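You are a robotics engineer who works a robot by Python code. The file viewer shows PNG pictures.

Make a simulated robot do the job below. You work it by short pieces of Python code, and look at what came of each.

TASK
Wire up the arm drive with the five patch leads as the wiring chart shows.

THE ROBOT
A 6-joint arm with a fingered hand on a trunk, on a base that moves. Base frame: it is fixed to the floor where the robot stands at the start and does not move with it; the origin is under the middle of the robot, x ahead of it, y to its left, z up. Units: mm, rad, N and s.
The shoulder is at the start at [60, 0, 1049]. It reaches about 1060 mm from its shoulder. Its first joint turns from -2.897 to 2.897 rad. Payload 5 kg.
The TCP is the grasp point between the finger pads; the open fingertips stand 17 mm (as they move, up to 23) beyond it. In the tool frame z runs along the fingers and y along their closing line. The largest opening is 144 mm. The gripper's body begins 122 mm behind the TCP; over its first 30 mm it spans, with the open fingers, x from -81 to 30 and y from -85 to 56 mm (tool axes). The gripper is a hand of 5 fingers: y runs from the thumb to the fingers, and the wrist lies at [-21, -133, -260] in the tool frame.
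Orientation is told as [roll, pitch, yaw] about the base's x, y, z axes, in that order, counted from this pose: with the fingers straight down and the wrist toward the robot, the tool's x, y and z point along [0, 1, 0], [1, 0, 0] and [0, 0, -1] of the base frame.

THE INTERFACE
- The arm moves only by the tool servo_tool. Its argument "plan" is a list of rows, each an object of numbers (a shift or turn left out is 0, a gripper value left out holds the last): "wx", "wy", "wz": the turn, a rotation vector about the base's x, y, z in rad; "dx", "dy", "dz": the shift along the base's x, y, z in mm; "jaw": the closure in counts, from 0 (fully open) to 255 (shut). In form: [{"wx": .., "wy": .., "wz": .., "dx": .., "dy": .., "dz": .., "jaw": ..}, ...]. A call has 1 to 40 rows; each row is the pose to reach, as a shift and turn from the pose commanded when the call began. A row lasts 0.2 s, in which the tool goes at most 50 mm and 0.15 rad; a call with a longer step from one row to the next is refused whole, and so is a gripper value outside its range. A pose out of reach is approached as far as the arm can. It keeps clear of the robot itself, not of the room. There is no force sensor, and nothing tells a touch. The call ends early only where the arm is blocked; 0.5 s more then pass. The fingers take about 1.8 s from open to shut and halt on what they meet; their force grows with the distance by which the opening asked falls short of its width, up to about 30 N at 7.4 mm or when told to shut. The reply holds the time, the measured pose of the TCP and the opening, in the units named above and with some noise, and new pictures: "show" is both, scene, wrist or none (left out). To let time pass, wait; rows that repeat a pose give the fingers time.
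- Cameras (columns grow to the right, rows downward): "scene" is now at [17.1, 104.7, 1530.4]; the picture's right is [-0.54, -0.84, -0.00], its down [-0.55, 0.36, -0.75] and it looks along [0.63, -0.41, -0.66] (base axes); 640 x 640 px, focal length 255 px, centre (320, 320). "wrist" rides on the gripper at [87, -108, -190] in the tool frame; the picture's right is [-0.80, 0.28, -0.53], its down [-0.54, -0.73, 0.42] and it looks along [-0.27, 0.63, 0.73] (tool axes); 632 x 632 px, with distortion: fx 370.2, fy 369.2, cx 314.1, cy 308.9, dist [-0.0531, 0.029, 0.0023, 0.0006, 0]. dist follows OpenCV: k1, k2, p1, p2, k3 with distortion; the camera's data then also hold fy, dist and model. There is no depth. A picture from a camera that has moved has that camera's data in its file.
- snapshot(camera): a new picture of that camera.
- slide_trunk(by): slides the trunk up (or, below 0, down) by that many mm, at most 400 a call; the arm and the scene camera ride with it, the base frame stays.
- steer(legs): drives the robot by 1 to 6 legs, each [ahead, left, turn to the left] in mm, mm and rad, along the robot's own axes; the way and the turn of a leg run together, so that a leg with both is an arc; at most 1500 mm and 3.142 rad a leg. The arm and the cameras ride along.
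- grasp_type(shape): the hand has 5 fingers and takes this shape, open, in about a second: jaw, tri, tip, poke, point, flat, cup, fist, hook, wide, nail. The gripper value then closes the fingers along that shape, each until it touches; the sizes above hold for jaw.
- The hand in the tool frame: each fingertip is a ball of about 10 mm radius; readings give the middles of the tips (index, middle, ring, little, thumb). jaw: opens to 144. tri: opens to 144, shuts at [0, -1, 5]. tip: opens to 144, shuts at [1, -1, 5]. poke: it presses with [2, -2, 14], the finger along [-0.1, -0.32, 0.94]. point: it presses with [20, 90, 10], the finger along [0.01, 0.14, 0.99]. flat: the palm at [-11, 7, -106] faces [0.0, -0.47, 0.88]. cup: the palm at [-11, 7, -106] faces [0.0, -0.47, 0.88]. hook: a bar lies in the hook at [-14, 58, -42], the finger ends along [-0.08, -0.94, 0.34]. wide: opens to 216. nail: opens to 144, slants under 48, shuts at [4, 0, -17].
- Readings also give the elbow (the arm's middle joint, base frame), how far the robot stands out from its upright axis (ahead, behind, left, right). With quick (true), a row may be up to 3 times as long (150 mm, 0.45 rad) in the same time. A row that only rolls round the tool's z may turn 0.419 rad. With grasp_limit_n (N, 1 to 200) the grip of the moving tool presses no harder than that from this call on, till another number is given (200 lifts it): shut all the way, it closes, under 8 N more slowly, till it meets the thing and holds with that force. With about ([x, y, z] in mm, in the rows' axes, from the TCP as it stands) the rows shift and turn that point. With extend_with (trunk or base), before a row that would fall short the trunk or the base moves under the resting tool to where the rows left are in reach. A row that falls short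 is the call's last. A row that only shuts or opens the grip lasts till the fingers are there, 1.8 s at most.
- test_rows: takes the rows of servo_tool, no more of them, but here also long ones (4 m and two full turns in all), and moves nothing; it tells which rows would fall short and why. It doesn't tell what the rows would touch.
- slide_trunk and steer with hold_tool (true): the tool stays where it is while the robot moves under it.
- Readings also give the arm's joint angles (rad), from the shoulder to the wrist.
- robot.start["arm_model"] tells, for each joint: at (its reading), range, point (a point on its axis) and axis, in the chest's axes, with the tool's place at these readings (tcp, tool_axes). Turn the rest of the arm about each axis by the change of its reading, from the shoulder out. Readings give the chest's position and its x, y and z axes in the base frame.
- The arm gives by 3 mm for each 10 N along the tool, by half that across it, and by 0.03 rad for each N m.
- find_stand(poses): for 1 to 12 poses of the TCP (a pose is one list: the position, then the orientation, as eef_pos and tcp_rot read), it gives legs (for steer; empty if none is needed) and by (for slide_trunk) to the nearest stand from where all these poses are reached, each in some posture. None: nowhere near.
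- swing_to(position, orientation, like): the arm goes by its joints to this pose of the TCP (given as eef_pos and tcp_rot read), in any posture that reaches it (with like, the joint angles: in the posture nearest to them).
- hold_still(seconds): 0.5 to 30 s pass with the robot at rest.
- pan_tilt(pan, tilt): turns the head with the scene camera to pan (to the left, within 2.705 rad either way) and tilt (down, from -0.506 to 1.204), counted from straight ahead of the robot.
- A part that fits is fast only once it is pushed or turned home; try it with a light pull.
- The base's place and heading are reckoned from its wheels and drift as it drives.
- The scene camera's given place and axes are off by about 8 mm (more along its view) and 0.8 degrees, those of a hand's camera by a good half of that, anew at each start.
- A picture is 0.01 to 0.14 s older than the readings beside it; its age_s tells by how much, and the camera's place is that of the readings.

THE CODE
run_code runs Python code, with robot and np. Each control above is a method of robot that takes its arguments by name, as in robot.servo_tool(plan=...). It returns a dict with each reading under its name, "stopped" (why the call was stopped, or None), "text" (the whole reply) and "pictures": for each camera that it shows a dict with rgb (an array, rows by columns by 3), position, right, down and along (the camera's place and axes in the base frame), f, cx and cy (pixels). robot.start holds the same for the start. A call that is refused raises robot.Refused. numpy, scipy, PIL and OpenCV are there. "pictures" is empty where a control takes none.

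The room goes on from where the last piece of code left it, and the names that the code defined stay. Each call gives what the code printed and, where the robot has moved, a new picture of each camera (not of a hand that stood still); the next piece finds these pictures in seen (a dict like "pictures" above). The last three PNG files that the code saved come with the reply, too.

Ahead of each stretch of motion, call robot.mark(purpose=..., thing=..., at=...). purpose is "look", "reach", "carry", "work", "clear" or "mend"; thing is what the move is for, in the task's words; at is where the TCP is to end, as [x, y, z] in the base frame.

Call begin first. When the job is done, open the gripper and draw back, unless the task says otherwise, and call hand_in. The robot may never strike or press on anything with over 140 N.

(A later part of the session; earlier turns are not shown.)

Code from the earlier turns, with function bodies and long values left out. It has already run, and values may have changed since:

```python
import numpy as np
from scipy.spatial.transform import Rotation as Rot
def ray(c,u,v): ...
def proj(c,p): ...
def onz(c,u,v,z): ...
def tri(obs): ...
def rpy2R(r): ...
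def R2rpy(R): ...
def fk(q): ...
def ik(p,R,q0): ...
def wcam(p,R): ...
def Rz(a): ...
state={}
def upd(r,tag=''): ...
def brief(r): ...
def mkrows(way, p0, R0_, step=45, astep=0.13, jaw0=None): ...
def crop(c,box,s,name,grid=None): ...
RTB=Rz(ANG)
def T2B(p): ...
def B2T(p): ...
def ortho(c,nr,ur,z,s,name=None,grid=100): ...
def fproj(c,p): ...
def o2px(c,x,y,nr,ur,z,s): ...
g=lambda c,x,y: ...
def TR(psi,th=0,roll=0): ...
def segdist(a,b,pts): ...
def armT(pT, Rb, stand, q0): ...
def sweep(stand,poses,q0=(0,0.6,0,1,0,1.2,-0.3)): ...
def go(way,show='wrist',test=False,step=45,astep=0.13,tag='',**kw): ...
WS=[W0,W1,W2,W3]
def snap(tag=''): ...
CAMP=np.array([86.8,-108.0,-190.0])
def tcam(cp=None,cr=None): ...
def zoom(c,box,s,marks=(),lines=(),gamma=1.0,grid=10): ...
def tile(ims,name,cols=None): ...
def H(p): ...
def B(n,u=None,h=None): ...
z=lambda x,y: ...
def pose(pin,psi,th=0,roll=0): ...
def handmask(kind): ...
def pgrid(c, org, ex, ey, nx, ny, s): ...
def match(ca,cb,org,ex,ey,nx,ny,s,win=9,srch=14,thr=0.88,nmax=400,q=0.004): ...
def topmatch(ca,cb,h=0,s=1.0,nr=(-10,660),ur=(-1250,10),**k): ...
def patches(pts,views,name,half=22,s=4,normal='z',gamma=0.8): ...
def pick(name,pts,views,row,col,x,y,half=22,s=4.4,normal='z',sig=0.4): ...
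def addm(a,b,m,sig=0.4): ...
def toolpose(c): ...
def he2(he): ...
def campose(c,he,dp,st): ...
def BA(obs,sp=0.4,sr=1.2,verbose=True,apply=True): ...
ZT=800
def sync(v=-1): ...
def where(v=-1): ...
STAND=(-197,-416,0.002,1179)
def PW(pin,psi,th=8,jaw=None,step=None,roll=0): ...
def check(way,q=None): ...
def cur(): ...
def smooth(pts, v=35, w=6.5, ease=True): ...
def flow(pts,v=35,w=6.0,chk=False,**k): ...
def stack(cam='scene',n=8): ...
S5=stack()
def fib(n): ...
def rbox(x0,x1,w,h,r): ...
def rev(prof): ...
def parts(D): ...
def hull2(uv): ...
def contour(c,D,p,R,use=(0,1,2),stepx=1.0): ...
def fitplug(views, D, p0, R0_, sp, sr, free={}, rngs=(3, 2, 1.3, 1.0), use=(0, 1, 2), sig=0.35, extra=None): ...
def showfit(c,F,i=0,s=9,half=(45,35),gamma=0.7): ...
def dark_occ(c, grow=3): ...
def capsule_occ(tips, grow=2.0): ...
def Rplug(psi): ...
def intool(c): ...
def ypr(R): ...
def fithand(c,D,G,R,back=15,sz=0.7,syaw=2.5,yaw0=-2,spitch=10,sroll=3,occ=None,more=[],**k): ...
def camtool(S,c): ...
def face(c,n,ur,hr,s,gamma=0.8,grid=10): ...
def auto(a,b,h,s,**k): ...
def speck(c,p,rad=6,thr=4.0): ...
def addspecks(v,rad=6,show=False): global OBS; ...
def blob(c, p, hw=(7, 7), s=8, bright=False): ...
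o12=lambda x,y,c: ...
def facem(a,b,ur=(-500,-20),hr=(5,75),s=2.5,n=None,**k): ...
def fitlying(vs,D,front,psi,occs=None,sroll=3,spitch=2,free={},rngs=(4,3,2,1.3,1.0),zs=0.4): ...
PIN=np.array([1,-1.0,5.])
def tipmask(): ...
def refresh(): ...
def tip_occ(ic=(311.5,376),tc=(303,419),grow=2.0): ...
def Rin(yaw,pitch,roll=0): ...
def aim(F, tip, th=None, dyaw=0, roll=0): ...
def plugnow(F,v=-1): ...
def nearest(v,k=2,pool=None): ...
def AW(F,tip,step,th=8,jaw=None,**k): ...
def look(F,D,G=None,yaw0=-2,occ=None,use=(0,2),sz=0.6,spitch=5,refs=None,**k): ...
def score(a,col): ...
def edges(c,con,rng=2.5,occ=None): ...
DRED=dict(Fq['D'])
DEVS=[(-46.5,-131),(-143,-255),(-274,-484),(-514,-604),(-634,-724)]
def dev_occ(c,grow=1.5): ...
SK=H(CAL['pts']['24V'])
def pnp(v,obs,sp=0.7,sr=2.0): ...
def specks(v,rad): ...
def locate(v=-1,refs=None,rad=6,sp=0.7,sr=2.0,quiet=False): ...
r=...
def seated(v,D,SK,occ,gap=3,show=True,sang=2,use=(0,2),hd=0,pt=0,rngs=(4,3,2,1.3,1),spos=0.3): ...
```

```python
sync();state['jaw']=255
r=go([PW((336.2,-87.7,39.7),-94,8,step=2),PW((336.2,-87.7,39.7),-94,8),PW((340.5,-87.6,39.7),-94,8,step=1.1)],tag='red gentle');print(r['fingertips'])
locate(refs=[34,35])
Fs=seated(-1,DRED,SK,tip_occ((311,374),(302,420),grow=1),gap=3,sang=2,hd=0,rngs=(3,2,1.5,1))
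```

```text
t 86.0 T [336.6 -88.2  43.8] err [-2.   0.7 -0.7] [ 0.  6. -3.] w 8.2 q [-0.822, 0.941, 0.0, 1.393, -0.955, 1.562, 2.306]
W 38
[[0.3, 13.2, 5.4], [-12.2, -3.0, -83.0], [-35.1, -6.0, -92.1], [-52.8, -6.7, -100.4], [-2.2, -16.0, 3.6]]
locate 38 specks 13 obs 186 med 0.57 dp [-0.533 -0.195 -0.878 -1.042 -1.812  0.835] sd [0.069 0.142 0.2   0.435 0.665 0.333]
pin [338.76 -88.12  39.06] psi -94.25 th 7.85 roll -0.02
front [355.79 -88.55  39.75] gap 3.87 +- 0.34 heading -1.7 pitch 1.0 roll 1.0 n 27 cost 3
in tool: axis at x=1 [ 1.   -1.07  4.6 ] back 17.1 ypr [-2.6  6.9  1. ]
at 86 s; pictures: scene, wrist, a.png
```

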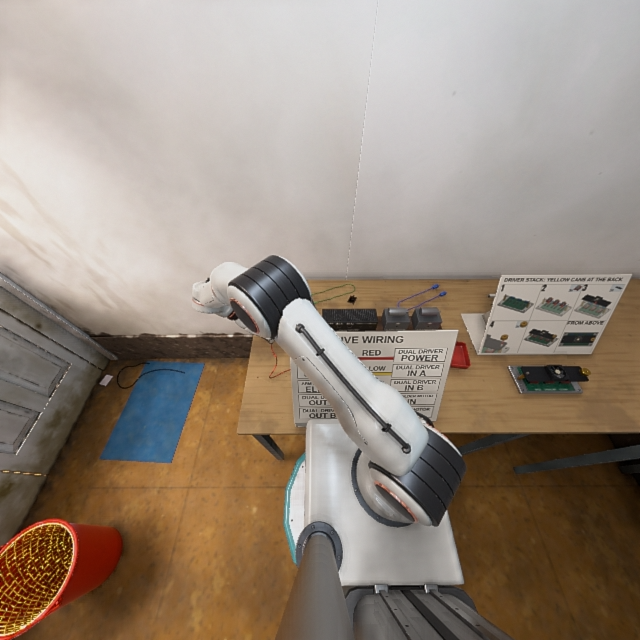

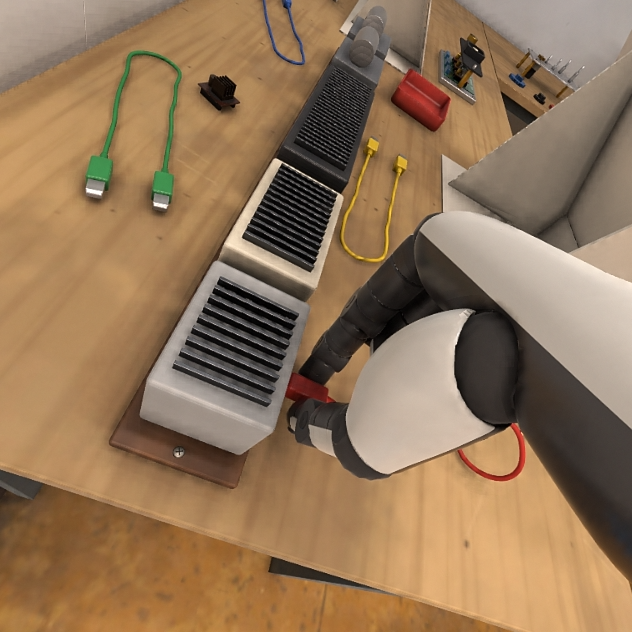

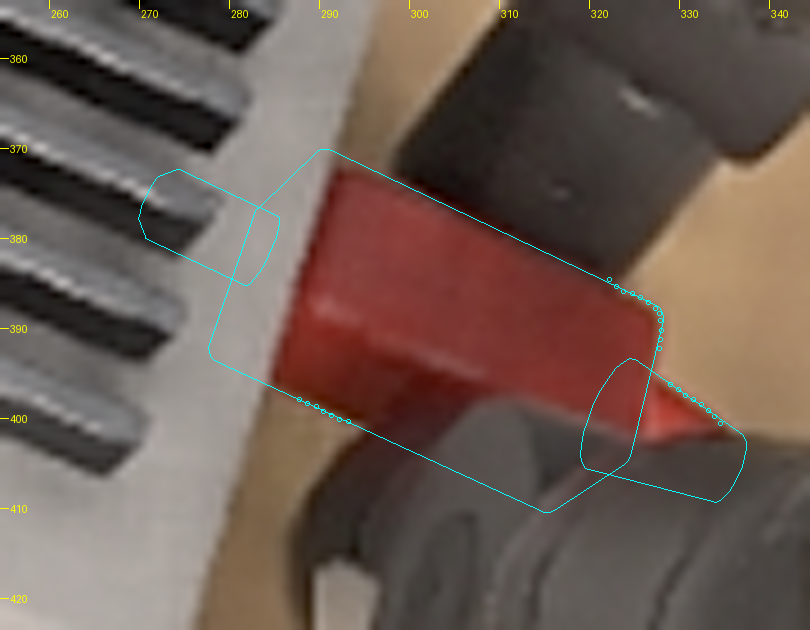

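```python
r=go([PW(p,-95,8,step=1.5) for p in [(341,-87.8,43.5),(341,-87.8,43.5)]],tag='red up');print(r['fingertips'])
locate(refs=[38,35])
Fs=seated(-1,DRED,SK,tip_occ((311,374),(302,420),grow=1),gap=3,sang=4,hd=0,rngs=(3,2,1.5,1));im1=showfit(WS[-1],Fs,0,s=8)
r=go([PW(p,-95,8,step=1.5) for p in [(341,-87.8,36),(341,-87.8,36)]],tag='red dn');print(r['fingertips'])
locate(refs=[38,35])
Fs=seated(-1,DRED,SK,tip_occ((311,374),(302,420),grow=1),gap=3,sang=4,hd=0,rngs=(3,2,1.5,1));tile([im1,showfit(WS[-1],Fs,0,s=8)],'a.png')
```

```text
t 87.0 T [336.8 -89.   46.7] err [-2.5  0.2 -1.6] [-1.  2.  2.] w 6.6 q [-0.822, 0.941, 0.0, 1.386, -0.956, 1.578, 2.306]
W 39
[[0.3, 13.2, 5.4], [-12.2, -3.0, -83.0], [-35.1, -6.0, -92.1], [-52.8, -6.7, -100.4], [-2.2, -16.0, 3.6]]
locate 39 specks 13 obs 186 med 0.63 dp [ 1.03  -0.446 -0.973 -1.78  -1.868  0.77 ] sd [0.065 0.136 0.198 0.51  0.733 0.338]
pin [338.98 -88.16  41.86] psi -94.88 th 7.97 roll 0.18
front [355.12 -88.79  39.87] gap 4.54 +- 0.53 heading 0.4 pitch -0.0 roll -0.3 n 27 cost 2
in tool: axis at x=1 [ 1.   -0.28  7.01] back 15.9 ypr [-5.3  8.  -0.1]
t 88.4 T [337.2 -88.4  42.4] err [-2.   0.7  1.6] [-1.  2.  3.] w 7.4 q [-0.822, 0.951, 0.0, 1.381, -0.955, 1.569, 2.311]
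W 40
[[1.6, 13.0, 6.3], [-12.2, -3.0, -83.0], [-35.1, -6.0, -92.1], [-52.8, -6.7, -100.4], [0.1, -16.2, 4.3]]
locate 40 specks 14 obs 188 med 0.49 dp [ 0.426 -0.347 -0.33   1.303 -2.977  0.983] sd [0.065 0.137 0.191 0.418 0.669 0.309]
pin [339.76 -87.86  36.87] psi -94.81 th 8.07 roll 0.08
front [357.35 -88.55  39.75] gap 2.31 +- 0.53 heading -3.6 pitch 2.2 roll 0.7 n 20 cost 3
in tool: axis at x=1 [ 1.  -1.4  2.8] back 17.9 ypr [-1.2  5.9  0.9]
at 88 s; pictures: scene, wrist, a.png
```

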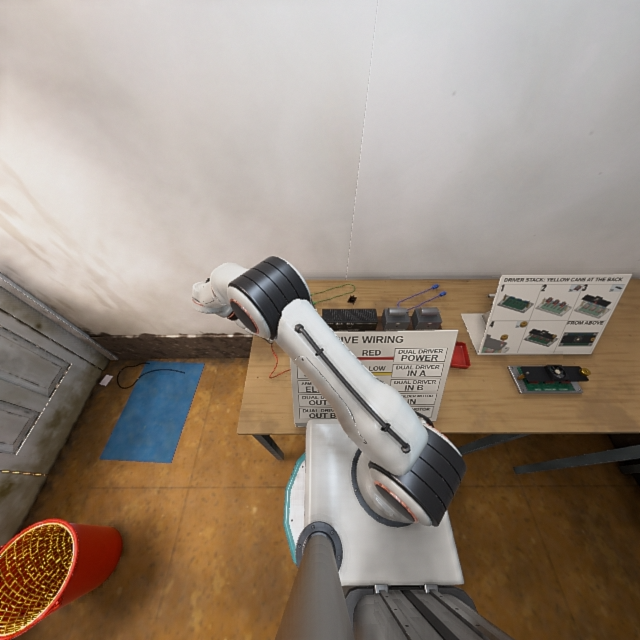

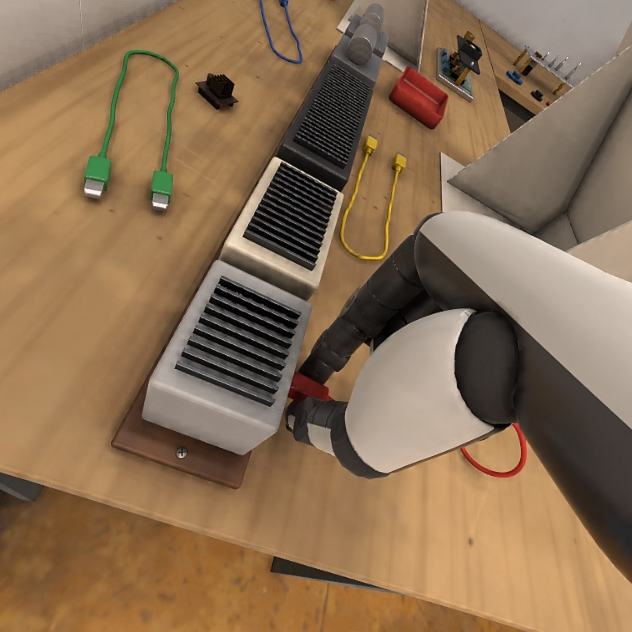

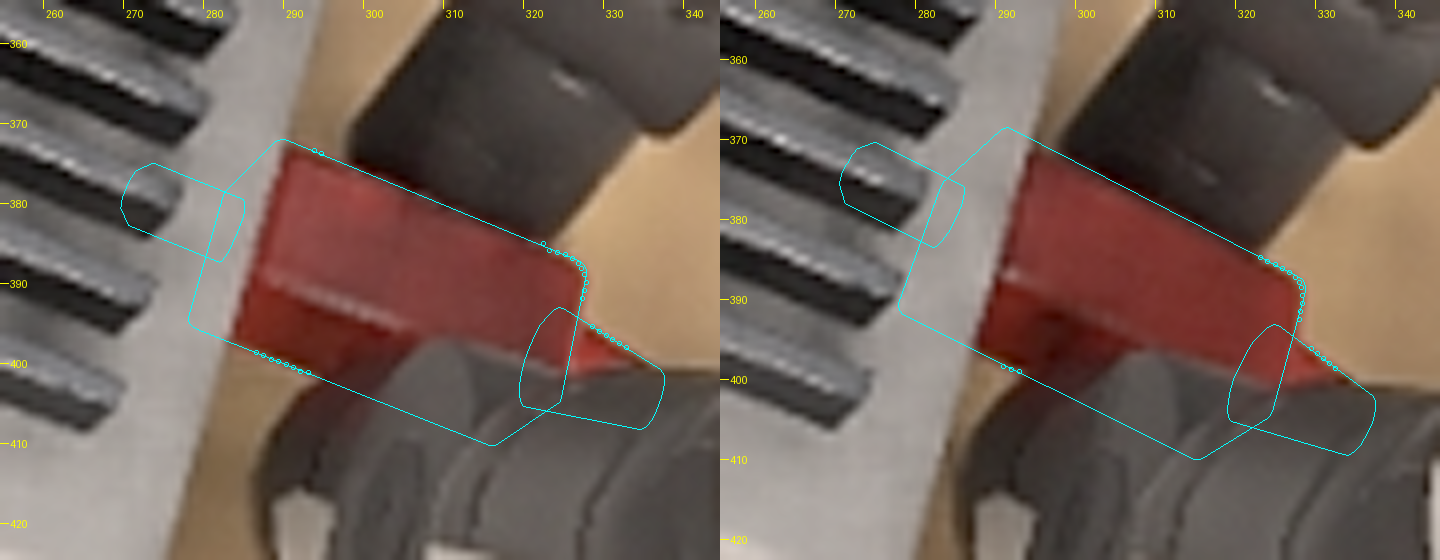

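```python
r=go([PW((340,-87.6,39.5),-96,8,step=2),PW((340,-87.6,39.5),-96,8),PW((340,-87.6,39.5),-96,8),PW((347,-86.6,39.6),-98,8,step=1.2),PW((347,-86.6,39.6),-98,8)],tag='red hard',grasp_limit_n=200);print(r['fingertips'])
locate(refs=[38,35])
Fs=seated(-1,DRED,SK,tip_occ((311,374),(302,420),grow=1),gap=2,sang=2,hd=0,rngs=(4,3,2,1.5,1))
```

```text
t 90.8 T [339.4 -88.3  43.6] err [-5.9  0.2 -0.8] [1. 9. 1.] w 5.6 q [-0.812, 0.974, 0.0, 1.332, -0.946, 1.623, 2.3]
W 41
[[1.0, 12.6, 5.1], [-12.2, -3.0, -83.0], [-36.4, -6.2, -93.5], [-53.1, -8.0, -100.2], [-2.1, -13.6, 2.6]]
locate 41 specks 14 obs 102 med 0.2 dp [ 0.251 -0.391 -0.078  0.258  0.139  1.042] sd [0.083 0.158 0.221 0.452 0.594 0.305]
pin [341.31 -87.2   38.44] psi -97.92 th 7.57 roll 0.22
front [357.35 -88.56  39.75] gap 2.30 +- 0.40 heading -2.4 pitch 1.4 roll -1.1 n 16 cost 4
in tool: axis at x=1 [ 1.   -0.31  4.07] back 16.3 ypr [-5.5  6.2 -0.7]
at 91 s; pictures: scene, wrist, a.png
```

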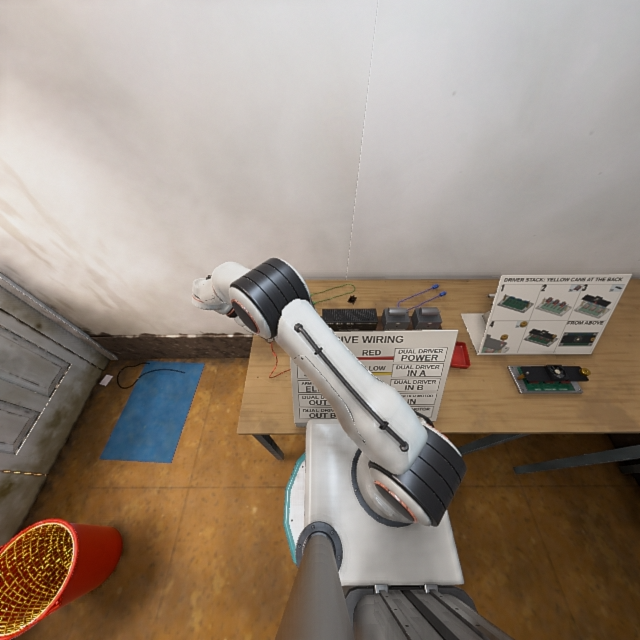

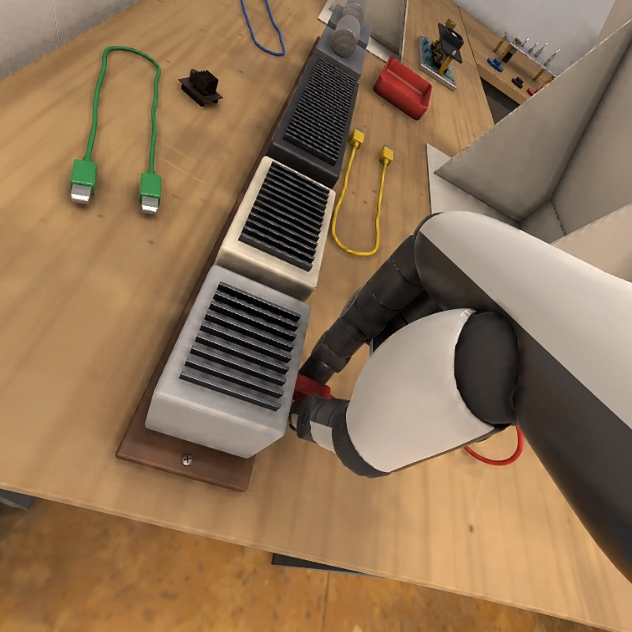

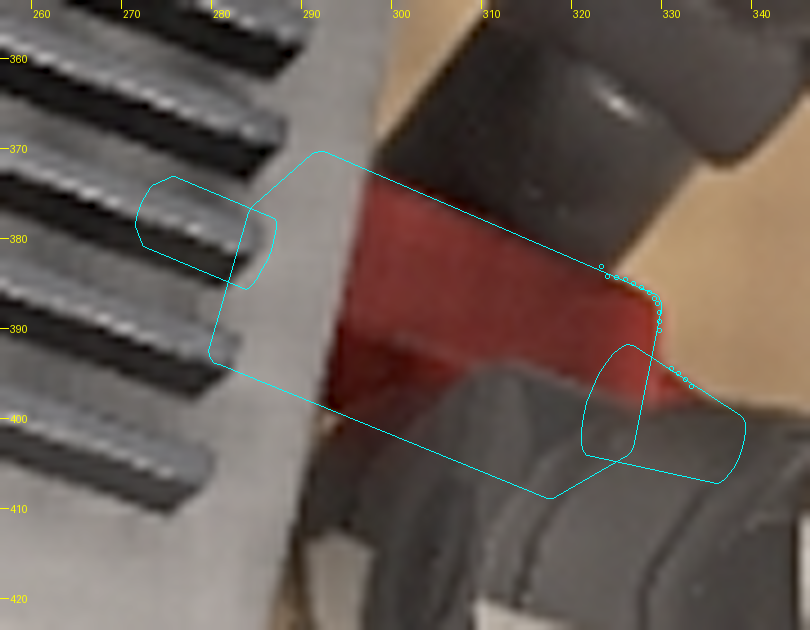

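```python
pts=[(345,-87.0,42),(345,-87,42),(345,-87,36.5),(345,-87,36.5),(345.5,-85,39.3),(345.5,-85,39.3),(345.5,-89.3,39.3),(345.5,-89.3,39.3),(346,-87,41.5),(346,-87,41.5),(346,-87,37),(346,-87,37),(345,-87,39.5)]
r=go([PW(p,-96,8,step=7) for p in pts],tag='red rock',grasp_limit_n=15);print(r['fingertips'])
locate(refs=[38,35])
Fs=seated(-1,DRED,SK,tip_occ((311,374),(302,420),grow=1),gap=1.2,sang=2,hd=0,rngs=(4,3,2,1.5,1))
```

```text
t 93.6 T [342.  -87.6  44.5] err [-1.2  0.5  0.2] [-2.  3.  2.] w 6.6 q [-0.815, 0.963, 0.0, 1.351, -0.958, 1.597, 2.299]
W 42
[[1.0, 12.6, 5.1], [-12.1, -3.2, -83.2], [-36.4, -6.2, -93.5], [-53.1, -8.0, -100.2], [0.4, -14.9, 3.9]]
locate 42 specks 14 obs 105 med 0.23 dp [ 0.192 -0.723  0.765  1.358 -0.26   0.525] sd [0.08  0.159 0.218 0.449 0.626 0.32 ]
pin [343.96 -87.52  39.02] psi -95.96 th 7.88 roll 0.23
front [360.52 -88.57  39.75] gap -0.87 +- 0.35 heading -2.5 pitch 1.5 roll 0.0 n 16 cost 4
in tool: axis at x=1 [ 1.   -0.66  4.7 ] back 16.7 ypr [-3.5  6.4  0.4]
at 94 s; pictures: scene, wrist, a.png
```

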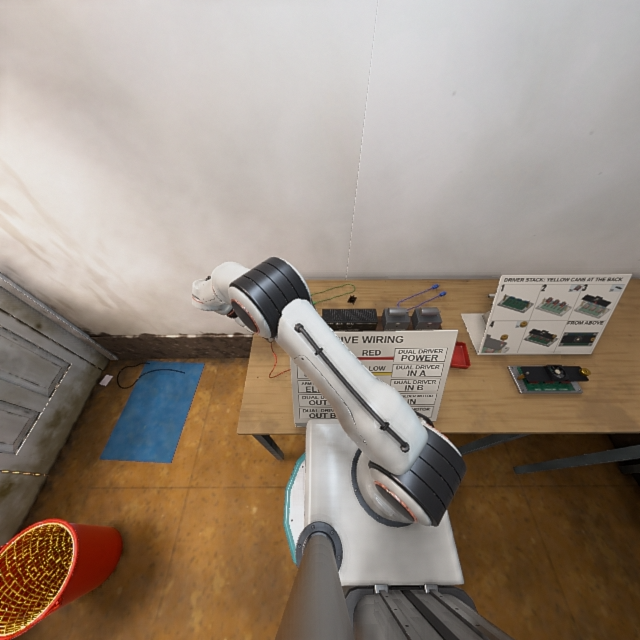

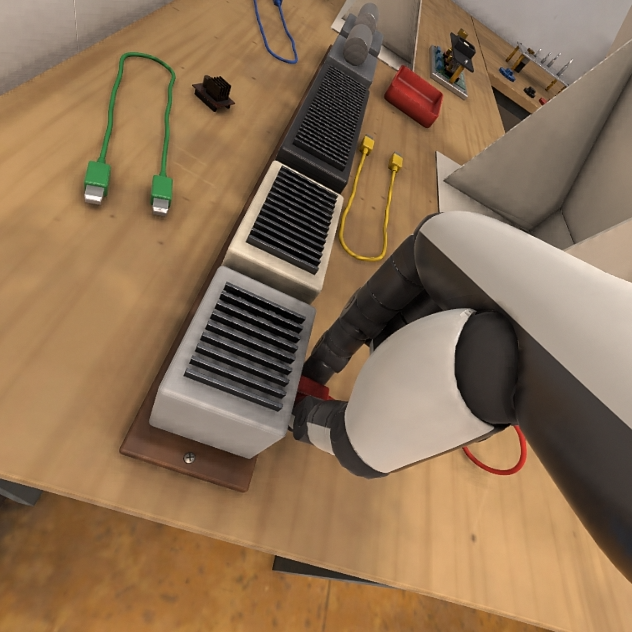

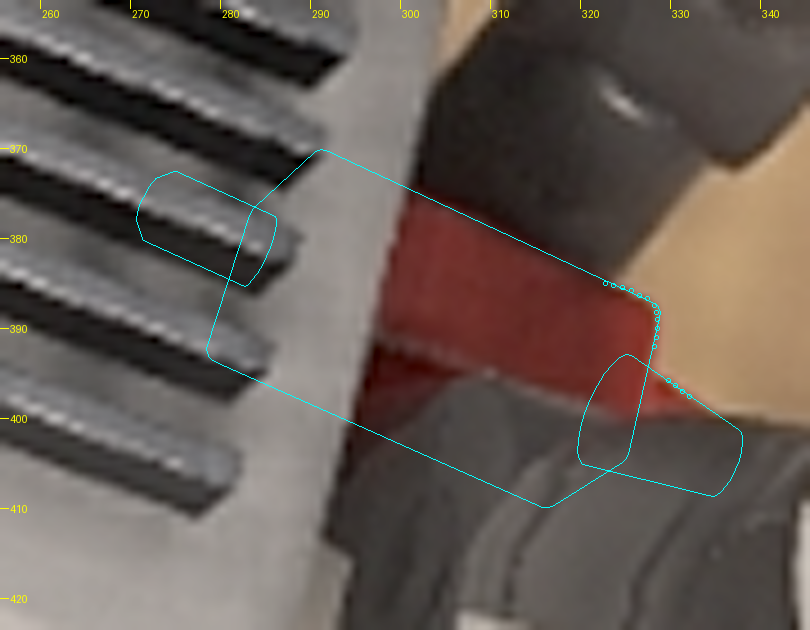

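```python
robot.mark(purpose='work',thing='light pull on the red plug in POWER UNIT 24 V',at=[float(v) for v in pose((342,-87.5,39.5),-96,8)[0]])
r=go([PW((342,-87.5,39.5),-96,8,step=1.6)],tag='red pull2');print(r['fingertips'])
locate(refs=[42,38])
Fs=seated(-1,DRED,SK,tip_occ((311,374),(302,420),grow=1),gap=0,sang=2,hd=0,rngs=(3,2,1.5,1))
```

```text
t 94.3 T [340.  -88.3  44.7] err [-0.2  0.   0.4] [-3.  3.  4.] w 6.6 q [-0.817, 0.96, 0.0, 1.358, -0.956, 1.592, 2.306]
W 43
[[1.0, 12.6, 5.1], [-12.1, -3.2, -83.2], [-36.4, -6.2, -93.5], [-53.1, -8.0, -100.2], [1.1, -15.6, 3.2]]
locate 43 specks 14 obs 152 med 0.23 dp [-0.133  1.428 -0.331 -1.198  1.062  0.272] sd [0.06  0.121 0.172 0.379 0.539 0.276]
pin [343.29 -87.39  39.41] psi -95.90 th 7.96 roll 0.18
front [360.24 -88.59  39.76] gap -0.58 +- 0.35 heading -2.4 pitch 1.4 roll 0.5 n 15 cost 4
in tool: axis at x=1 [ 1.   -0.51  5.07] back 17.0 ypr [-3.5  6.5  0.7]
at 94 s; pictures: scene, wrist, a.png
```

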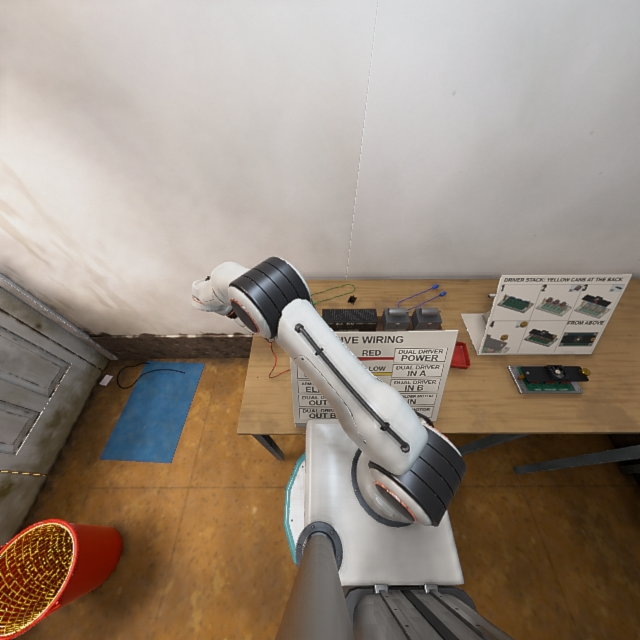

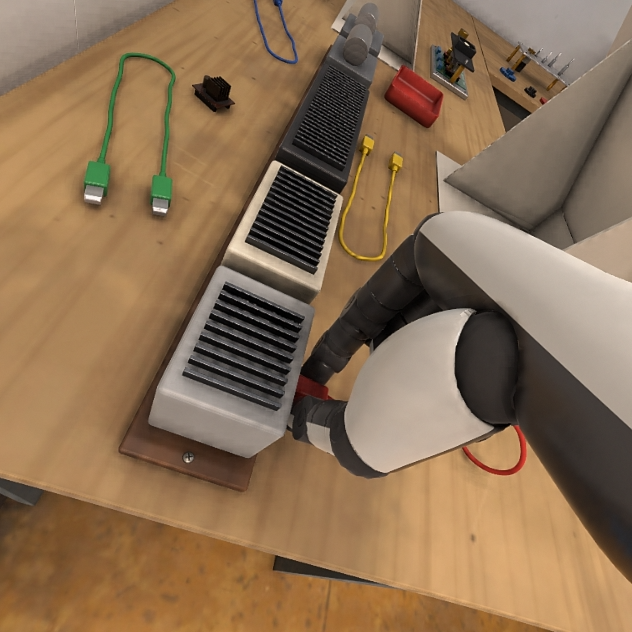

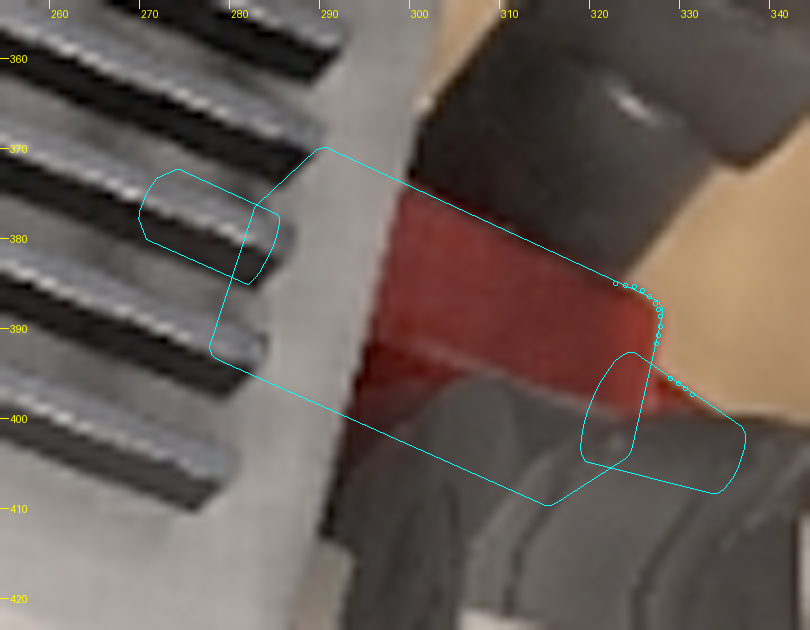

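```python
crop(WS[12],(380,0,632,290),3.6,'a.png');crop(WS[11],(190,480,350,632),6,'b.png');crop(WS[21],(400,0,632,280),3.6,'c.png')
```

```text
at 94 s; pictures: a.png, b.png, c.png
```

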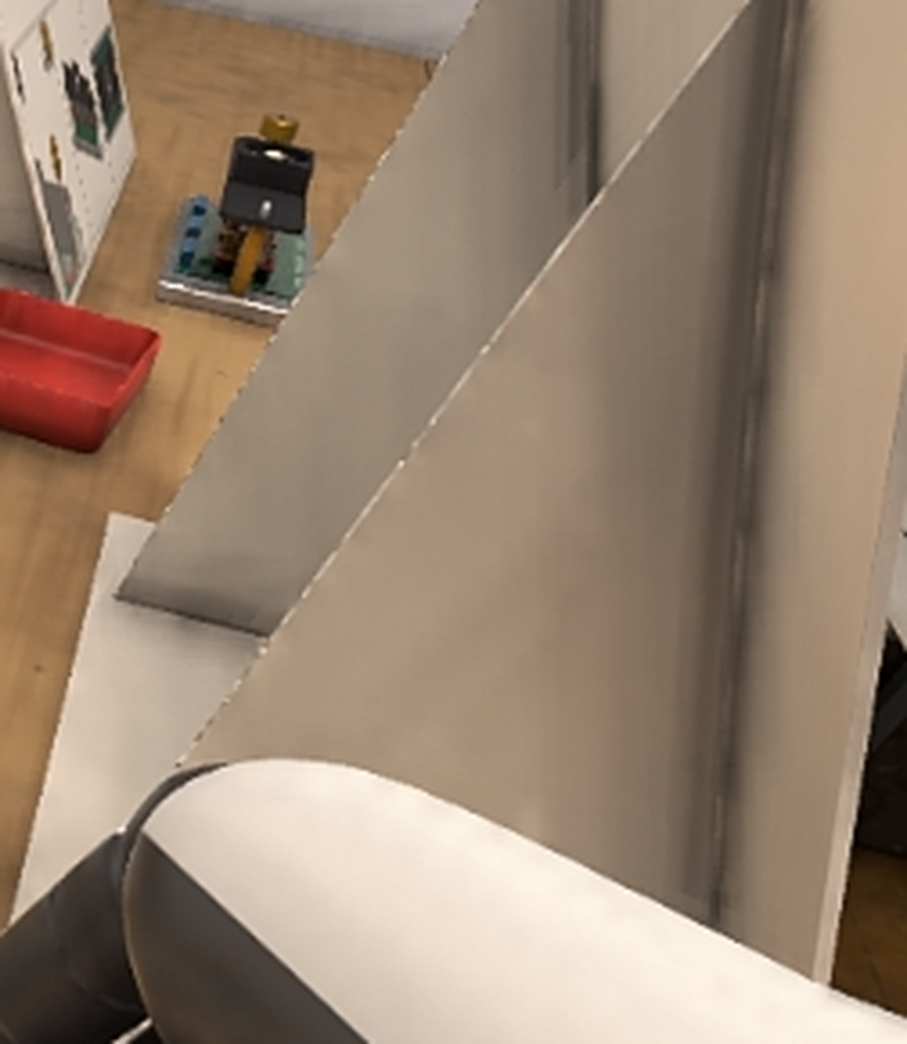

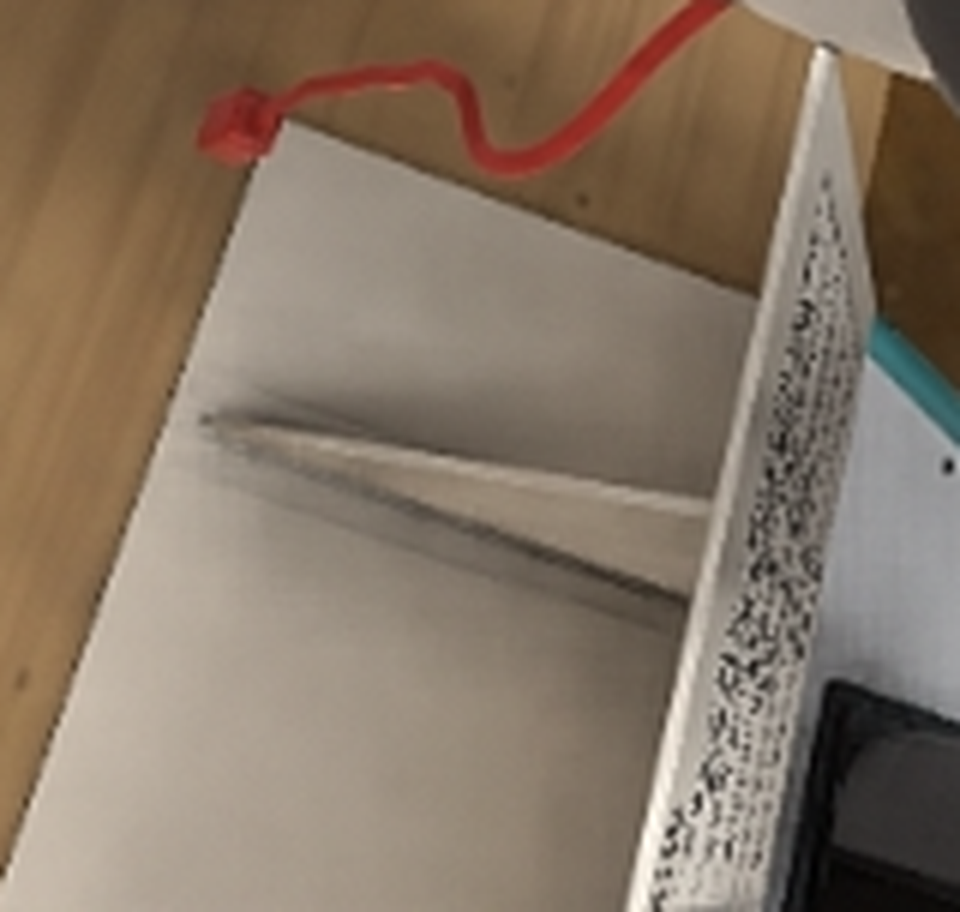

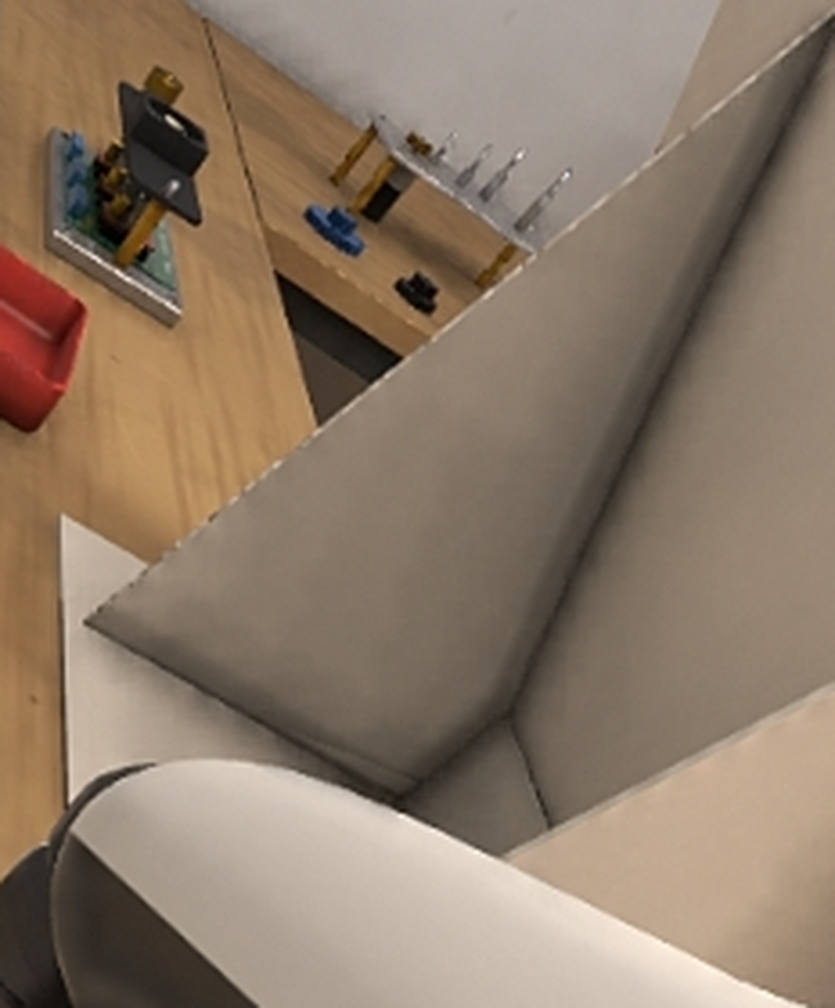

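```python
def onu(c,u,v,U):
    o,d=ray(c,u,v);o=H(o);d=RTB.T@d;return o+d*(U-o[1])/d[1]
p,e=tri([(WS[12],380+117/3.6,597/3.6),(WS[21],400+85/3.6,622/3.6),(WS[11],190+205/6,480+420/6)]);print(H(p),e);U2=H(p)[1]
print('apex',onu(WS[21],400+830/3.6,18/3.6,U2),'knee',onu(WS[21],400+513/3.6,710/3.6,U2))
print('chart base left',H(onz(WS[18],475,498,ZT+1)),H(onz(WS[18],532,448,ZT+1)),H(onz(WS[18],537,461,ZT+1)))
print('top',H(tri([(WS[11],190+826/6,480+48/6),(WS[0],368,63),(WS[1],310,141)])[0]))
for uv in [(505,855),(830,685)]: print(onu(WS[21],400+uv[0]/3.6,uv[1]/3.6,-270))
```

```text
[ 187.992 -522.078    1.344] [0.4, 0.5, 0.1]
apex [ 129.972 -522.078  261.974] knee [  11.239 -522.078   61.558]
chart base left [ 198.317 -188.075    1.   ] [ 196.804 -276.365    1.   ] [ 187.047 -272.494    1.   ]
top [ 158.772 -605.557  318.713]
[ 161.627 -270.     123.21 ]
[ 146.617 -270.     189.773]
at 94 s; pictures: none, as the robot has not moved
```

```python
from scipy.spatial import cKDTree
def quad(a,b,c_,d=6):
    a,b,c_=map(np.array,(a,b,c_));s=np.linspace(0,1,int(np.linalg.norm(b-a)/d)+2);t=np.linspace(0,1,int(np.linalg.norm(c_-a)/d)+2)
    return (a+s[:,None,None]*(b-a)+t[None,:,None]*(c_-a)).reshape(-1,3)
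def trian(a,b,c_,d=5):
    a,b,c_=map(np.array,(a,b,c_));n=int(max(np.linalg.norm(b-a),np.linalg.norm(c_-a))/d)+2;return np.array([a+s*(b-a)+t*(c_-a) for s in np.linspace(0,1,n) for t in np.linspace(0,1,n) if s+t<=1.001])
def boxpts(n0,n1,u0,u1,h1,d=3): return np.r_[quad((n0,u0,h1),(n1,u0,h1),(n0,u1,h1),d),quad((n0,u0,0),(n0,u1,0),(n0,u0,h1),d),quad((n1,u0,0),(n1,u1,0),(n1,u0,h1),d),quad((n0,u0,0),(n1,u0,0),(n0,u0,h1),d),quad((n0,u1,0),(n1,u1,0),(n0,u1,h1),d)]
OBST=dict(chart=np.r_[quad((11,-186,61),(160,-186,320),(11,-607,61)),trian((188,-272,1),(130,-272,262),(11,-272,61)),trian((188,-522,1),(130,-522,262),(11,-522,61))],
 units=np.concatenate([boxpts(359.5,425,b,a,68) for a,b in DEVS]+[boxpts(367,418,b+9,a-9,75) for a,b in DEVS[:3]]+[boxpts(375,412,b,a-12,104) for a,b in DEVS[3:]]),
 wall=quad((655,0,0),(655,-1500,0),(655,0,700),10),tray=boxpts(205,312,-805,-665,30,5),
 card=np.r_[quad((256,-848,0),(410,-848,255),(256,-1265,0)),trian((438,-932,1),(385,-932,210),(256,-932,1)),trian((438,-1182,1),(385,-1182,210),(256,-1182,1))],stack=boxpts(108,210,-1180,-938,65,6))
TREE={k:cKDTree(v) for k,v in OBST.items()}
def caps(L):
    P_=[];R_=[]
    for a,b,ra,rb in L:
        for s in np.linspace(0,1,6): P_.append(np.array(a)*(1-s)+np.array(b)*s);R_.append(ra*(1-s)+rb*s)
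    return np.array(P_,float),np.array(R_)
HANDP,HANDR=caps([((0,-20,4),(2,-36,-22),11,14),((2,-36,-22),(0,-55,-62),14,16),((0,-55,-62),(0,-62,-130),18,31),((1,19,6),(4,28,-15),10,11),((4,28,-15),(10,40,-42),11,12),((10,40,-42),(19,42,-92),12,15),
 ((-5,45,-50),(-55,40,-66),13,13),((-10,5,-55),(-52,0,-72),12,12),((15,38,-105),(-65,35,-110),18,18),((5,0,-150),(-52,0,-150),32,32),((5,-55,-170),(-52,-55,-170),32,32),((-21,-60,-163),(-21,-133,-260),45,52),(CAMP,CAMP+[0,-15,-15],24,24),(CAMP,(20,-110,-225),8,8)])
def clear(p,R,q):
    q,e,pts=armT(B2T(p),R,STAND,q);pts=pts-[0,0,ZT];A,Ar=caps([(pts[1],pts[3],55,55),(pts[3],(pts[3]+pts[5])/2,52,42),((pts[3]+pts[5])/2,pts[5],42,50)])
    P_=np.r_[H(p+HANDP@R.T),A];Rr=np.r_[HANDR,Ar];out={}
    for k,t in TREE.items():
        d=t.query(P_)[0]-Rr;out[k]=(d.min(),int(d.argmin())//6)
    return q,e,out
def check(way,q=None,dense=True):
    q=np.array(state['r']['joint angles']) if q is None else q;p0,R_=state['pc'],state['Rc']
    for w in way:
        rv=Rot.from_matrix(w[1]@R_.T).as_rotvec();m={};emax=0
        for s in (np.linspace(0,1,7)[1:] if dense else [1]):
            q,e,o=clear(p0+(w[0]-p0)*s,Rot.from_rotvec(rv*s).as_matrix()@R_,q);emax=max(emax,e)
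            for k in o: m[k]=min(m.get(k,(1e9,0)),o[k])
        print(H(w[0]+w[1]@PIN).round(),q.round(2),'err %.0f'%emax,{k:'%.0f(%d)'%v for k,v in m.items() if v[0]<45});p0,R_=w[0],w[1]
pts=[(335,-88,75,-96,8),(320,-130,135,-110,8),(305,-290,140,-165,8)]
flow(pts,chk=True)
c=wcam(*pose((305,-290,140),-165,8));print(fproj(c,B(np.array([(222,-330,4),(222,-250,4),(240,-200,4),(355,-89,40),(360,-298,40)]))))
```

```text
15 rows
[335. -88.  75.] [-0.83  0.88  0.    1.41 -0.96  1.63  2.29] err 0 {'units': '4(0)'}
[ 320. -130.  135.] [-0.76  0.75  0.    1.47 -0.93  1.79  2.32] err 0 {'units': '20(0)'}
[ 305. -290.  140.] [-0.37  0.68  0.    1.58 -0.64  1.87  2.72] err 0 {}
[[265.264 351.11 ]
 [322.818 400.333]
 [351.325 444.651]
 [420.013 651.689]
 [205.867 479.05 ]]
at 94 s; pictures: none, as the robot has not moved
```

```python
state['jaw']=None
robot.mark(purpose='clear',thing='red plug in POWER UNIT 24 V',at=[float(v) for v in pose((296,-120,105),-95,8)[0]])
r=go([PW((343,-87.5,39.5),-96,8,jaw=212),PW((336,-88,68),-96,8,step=15),PW((296,-120,105),-95,8,step=28)],tag='red clear2')
locate(refs=[36,16])
Fs=seated(-1,DRED,SK,np.zeros((632,632),bool),gap=0,sang=4,rngs=(4,3,2,1.5,1))
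```

```text
t 96.0 T [ 294.  -121.   110.5] err [-0.3 -0.1  0.7] [-1. -3. -6.] w 23.7 q [-0.838, 0.705, 0.0, 1.632, -0.946, 1.569, 2.334]
W 44
locate 44 specks 19 obs 99 med 0.27 dp [-0.388  0.706 -0.444  0.341  0.032 -2.374] sd [0.161 0.156 0.303 0.544 0.652 0.353]
pin [ 297.02 -119.66  105.73] psi -95.26 th 8.20 roll -0.11
front [359.9  -88.24  39.7 ] gap -0.24 +- 0.20 heading -0.2 pitch -1.3 roll 3.8 n 100 cost 12
in tool: axis at x=1 [  1.   -33.51  70.64] back 50.6 ypr [-5.   9.5  3.5]
at 96 s; pictures: scene, wrist, a.png
```

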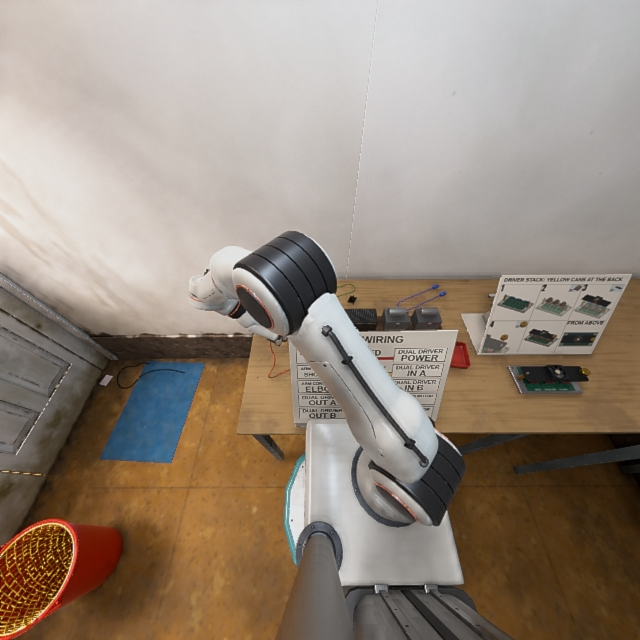

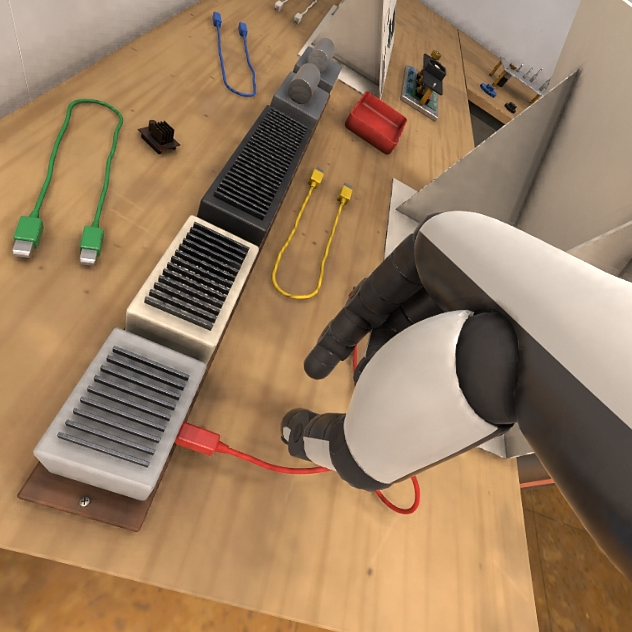

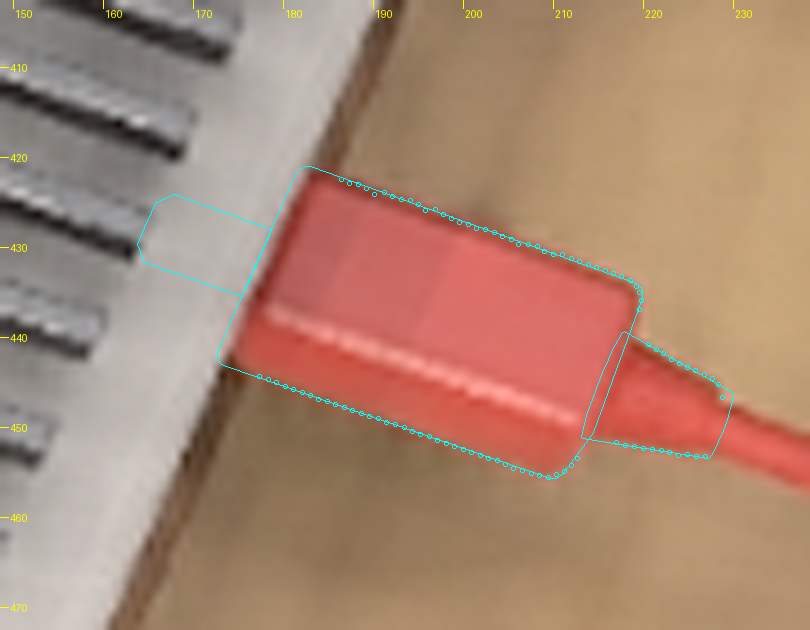

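```python
sync()
robot.mark(purpose='reach',thing='red patch lead, second plug',at=[float(v) for v in pose((230,-300,13),-170,8)[0]])
r=flow([(302,-200,130,-130,8),(295,-270,115,-165,8)],tag='redB look');locate(refs=[44],rad=7)
ortho(WS[-1],(150,400),(-560,-100),ZT+4,3.2,'a.png',grid=50);
```

```text
t 99.3 T [ 293.8 -268.3  118.6] err [ 0.2  0.3 -1.2] [0. 2. 4.] w 23.3 q [-0.41, 0.723, 0.0, 1.574, -0.593, 1.819, 2.772]
W 45
locate 45 specks 5 obs 8 med 0.31 dp [-1.084  1.107  0.555  0.084  1.338 -0.31 ] sd [0.323 0.268 0.543 1.67  1.825 1.258]
pin [ 295.2  -270.94  114.32] psi -164.81 th 8.13 roll 0.16
at 99 s; pictures: scene, wrist, a.png
```

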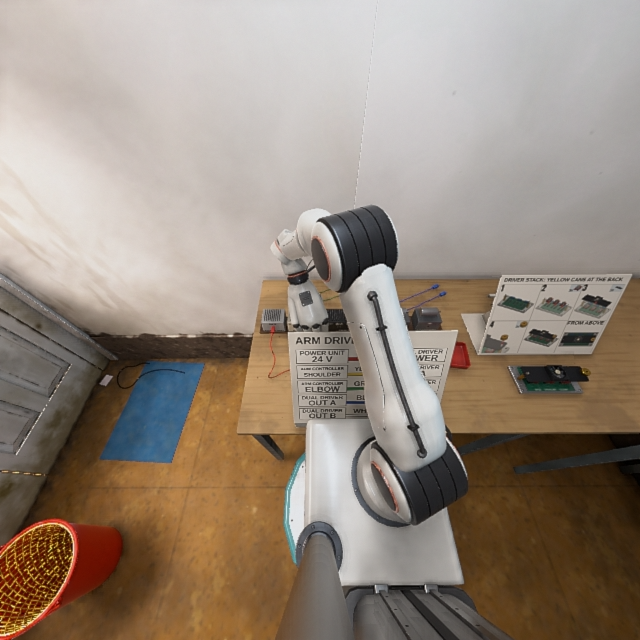

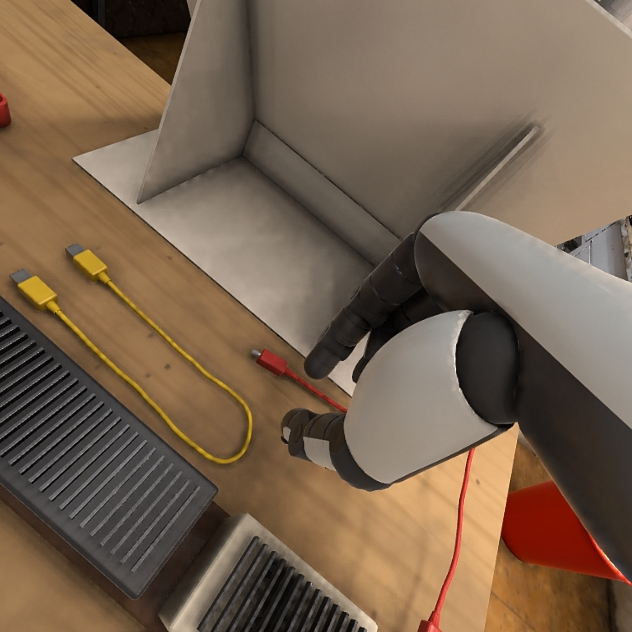

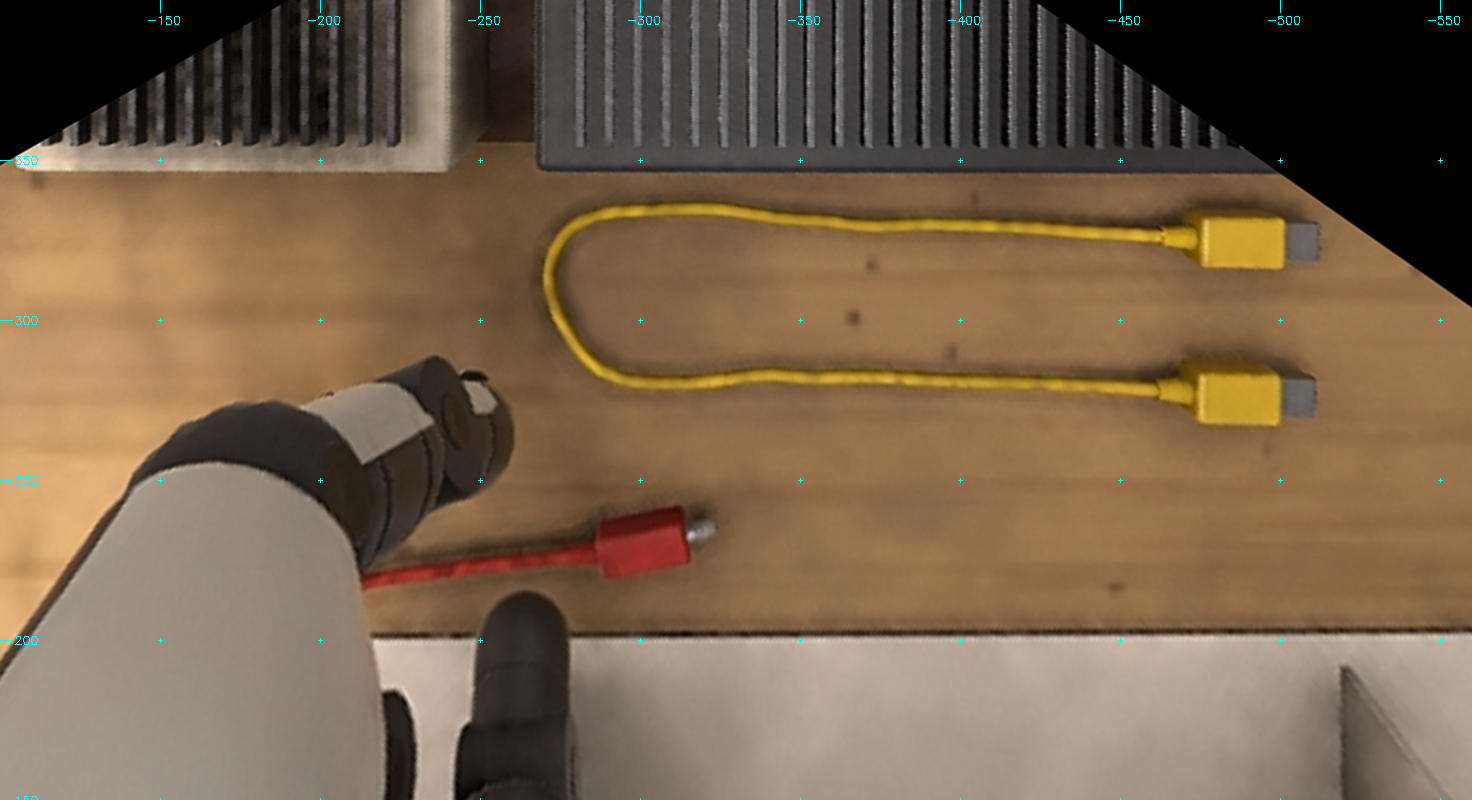

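```python
St=camtool(S5,WS[11]);off=np.array([-6.0,1.0])
def onx(c,uv,x):
    o,d=ray(c,*uv);return o+d*(x-o[0])/d[0]
print('check little tip',fproj(St,[(-53.6,-7.9,-99.3),(-35.7,-6,-92.7),(-11.9,-3.5,-82)])+off)
for nme,uv,xs in [('little PIP cap',(521,191),(-80,-72,-64)),('little DIP cap',(509,179),(-74,-66,-58)),('PIP outer',(526,191),(-72,-62)),('PIP low',(519,195.5),(-72,-62)),('index DIP',(503.5,189),(-4,4)),('thumb IP',(464,187),(-10,0))]:
    print(nme,[onx(St,np.array(uv)-off,x).round(0).tolist() for x in xs])
S6=seen['scene'];St6=camtool(S6,WS[45])
zoom(S6,(270,250,350,340),12,marks=[(*q,1.0) for q in fproj(S6,WS[45]['tp']+np.array([(19,42,-92),(-5,45,-95),(-30,45,-97),(-55,40,-105),(-21,-133,-260)])@WS[45]['tR'].T)+[-3,0]],gamma=0.7).save('a.png')
Fb=fitlying([45],DRED,(233,-315),-171,sroll=10,spitch=3);showfit(WS[45],Fb,0,s=10).save('b.png')
```

```text
check little tip [[523.264 160.944]
 [517.423 158.368]
 [509.455 156.455]]
little PIP cap [[-80.0, 1.0, -70.0], [-72.0, 7.0, -64.0], [-64.0, 14.0, -58.0]]
little DIP cap [[-74.0, -25.0, -84.0], [-66.0, -19.0, -79.0], [-58.0, -13.0, -74.0]]
PIP outer [[-72.0, 15.0, -64.0], [-62.0, 23.0, -57.0]]
PIP low [[-72.0, 10.0, -56.0], [-62.0, 18.0, -49.0]]
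index DIP [[-4.0, 29.0, -20.0], [4.0, 35.0, -14.0]]
thumb IP [[-10.0, -47.0, -27.0], [0.0, -42.0, -20.0]]
front [ 233.82 -314.34    4.55] psi -167.8 pitch up 1.6 roll 0.6 cost 13/101 {}
at 99 s; pictures: a.png, b.png
```

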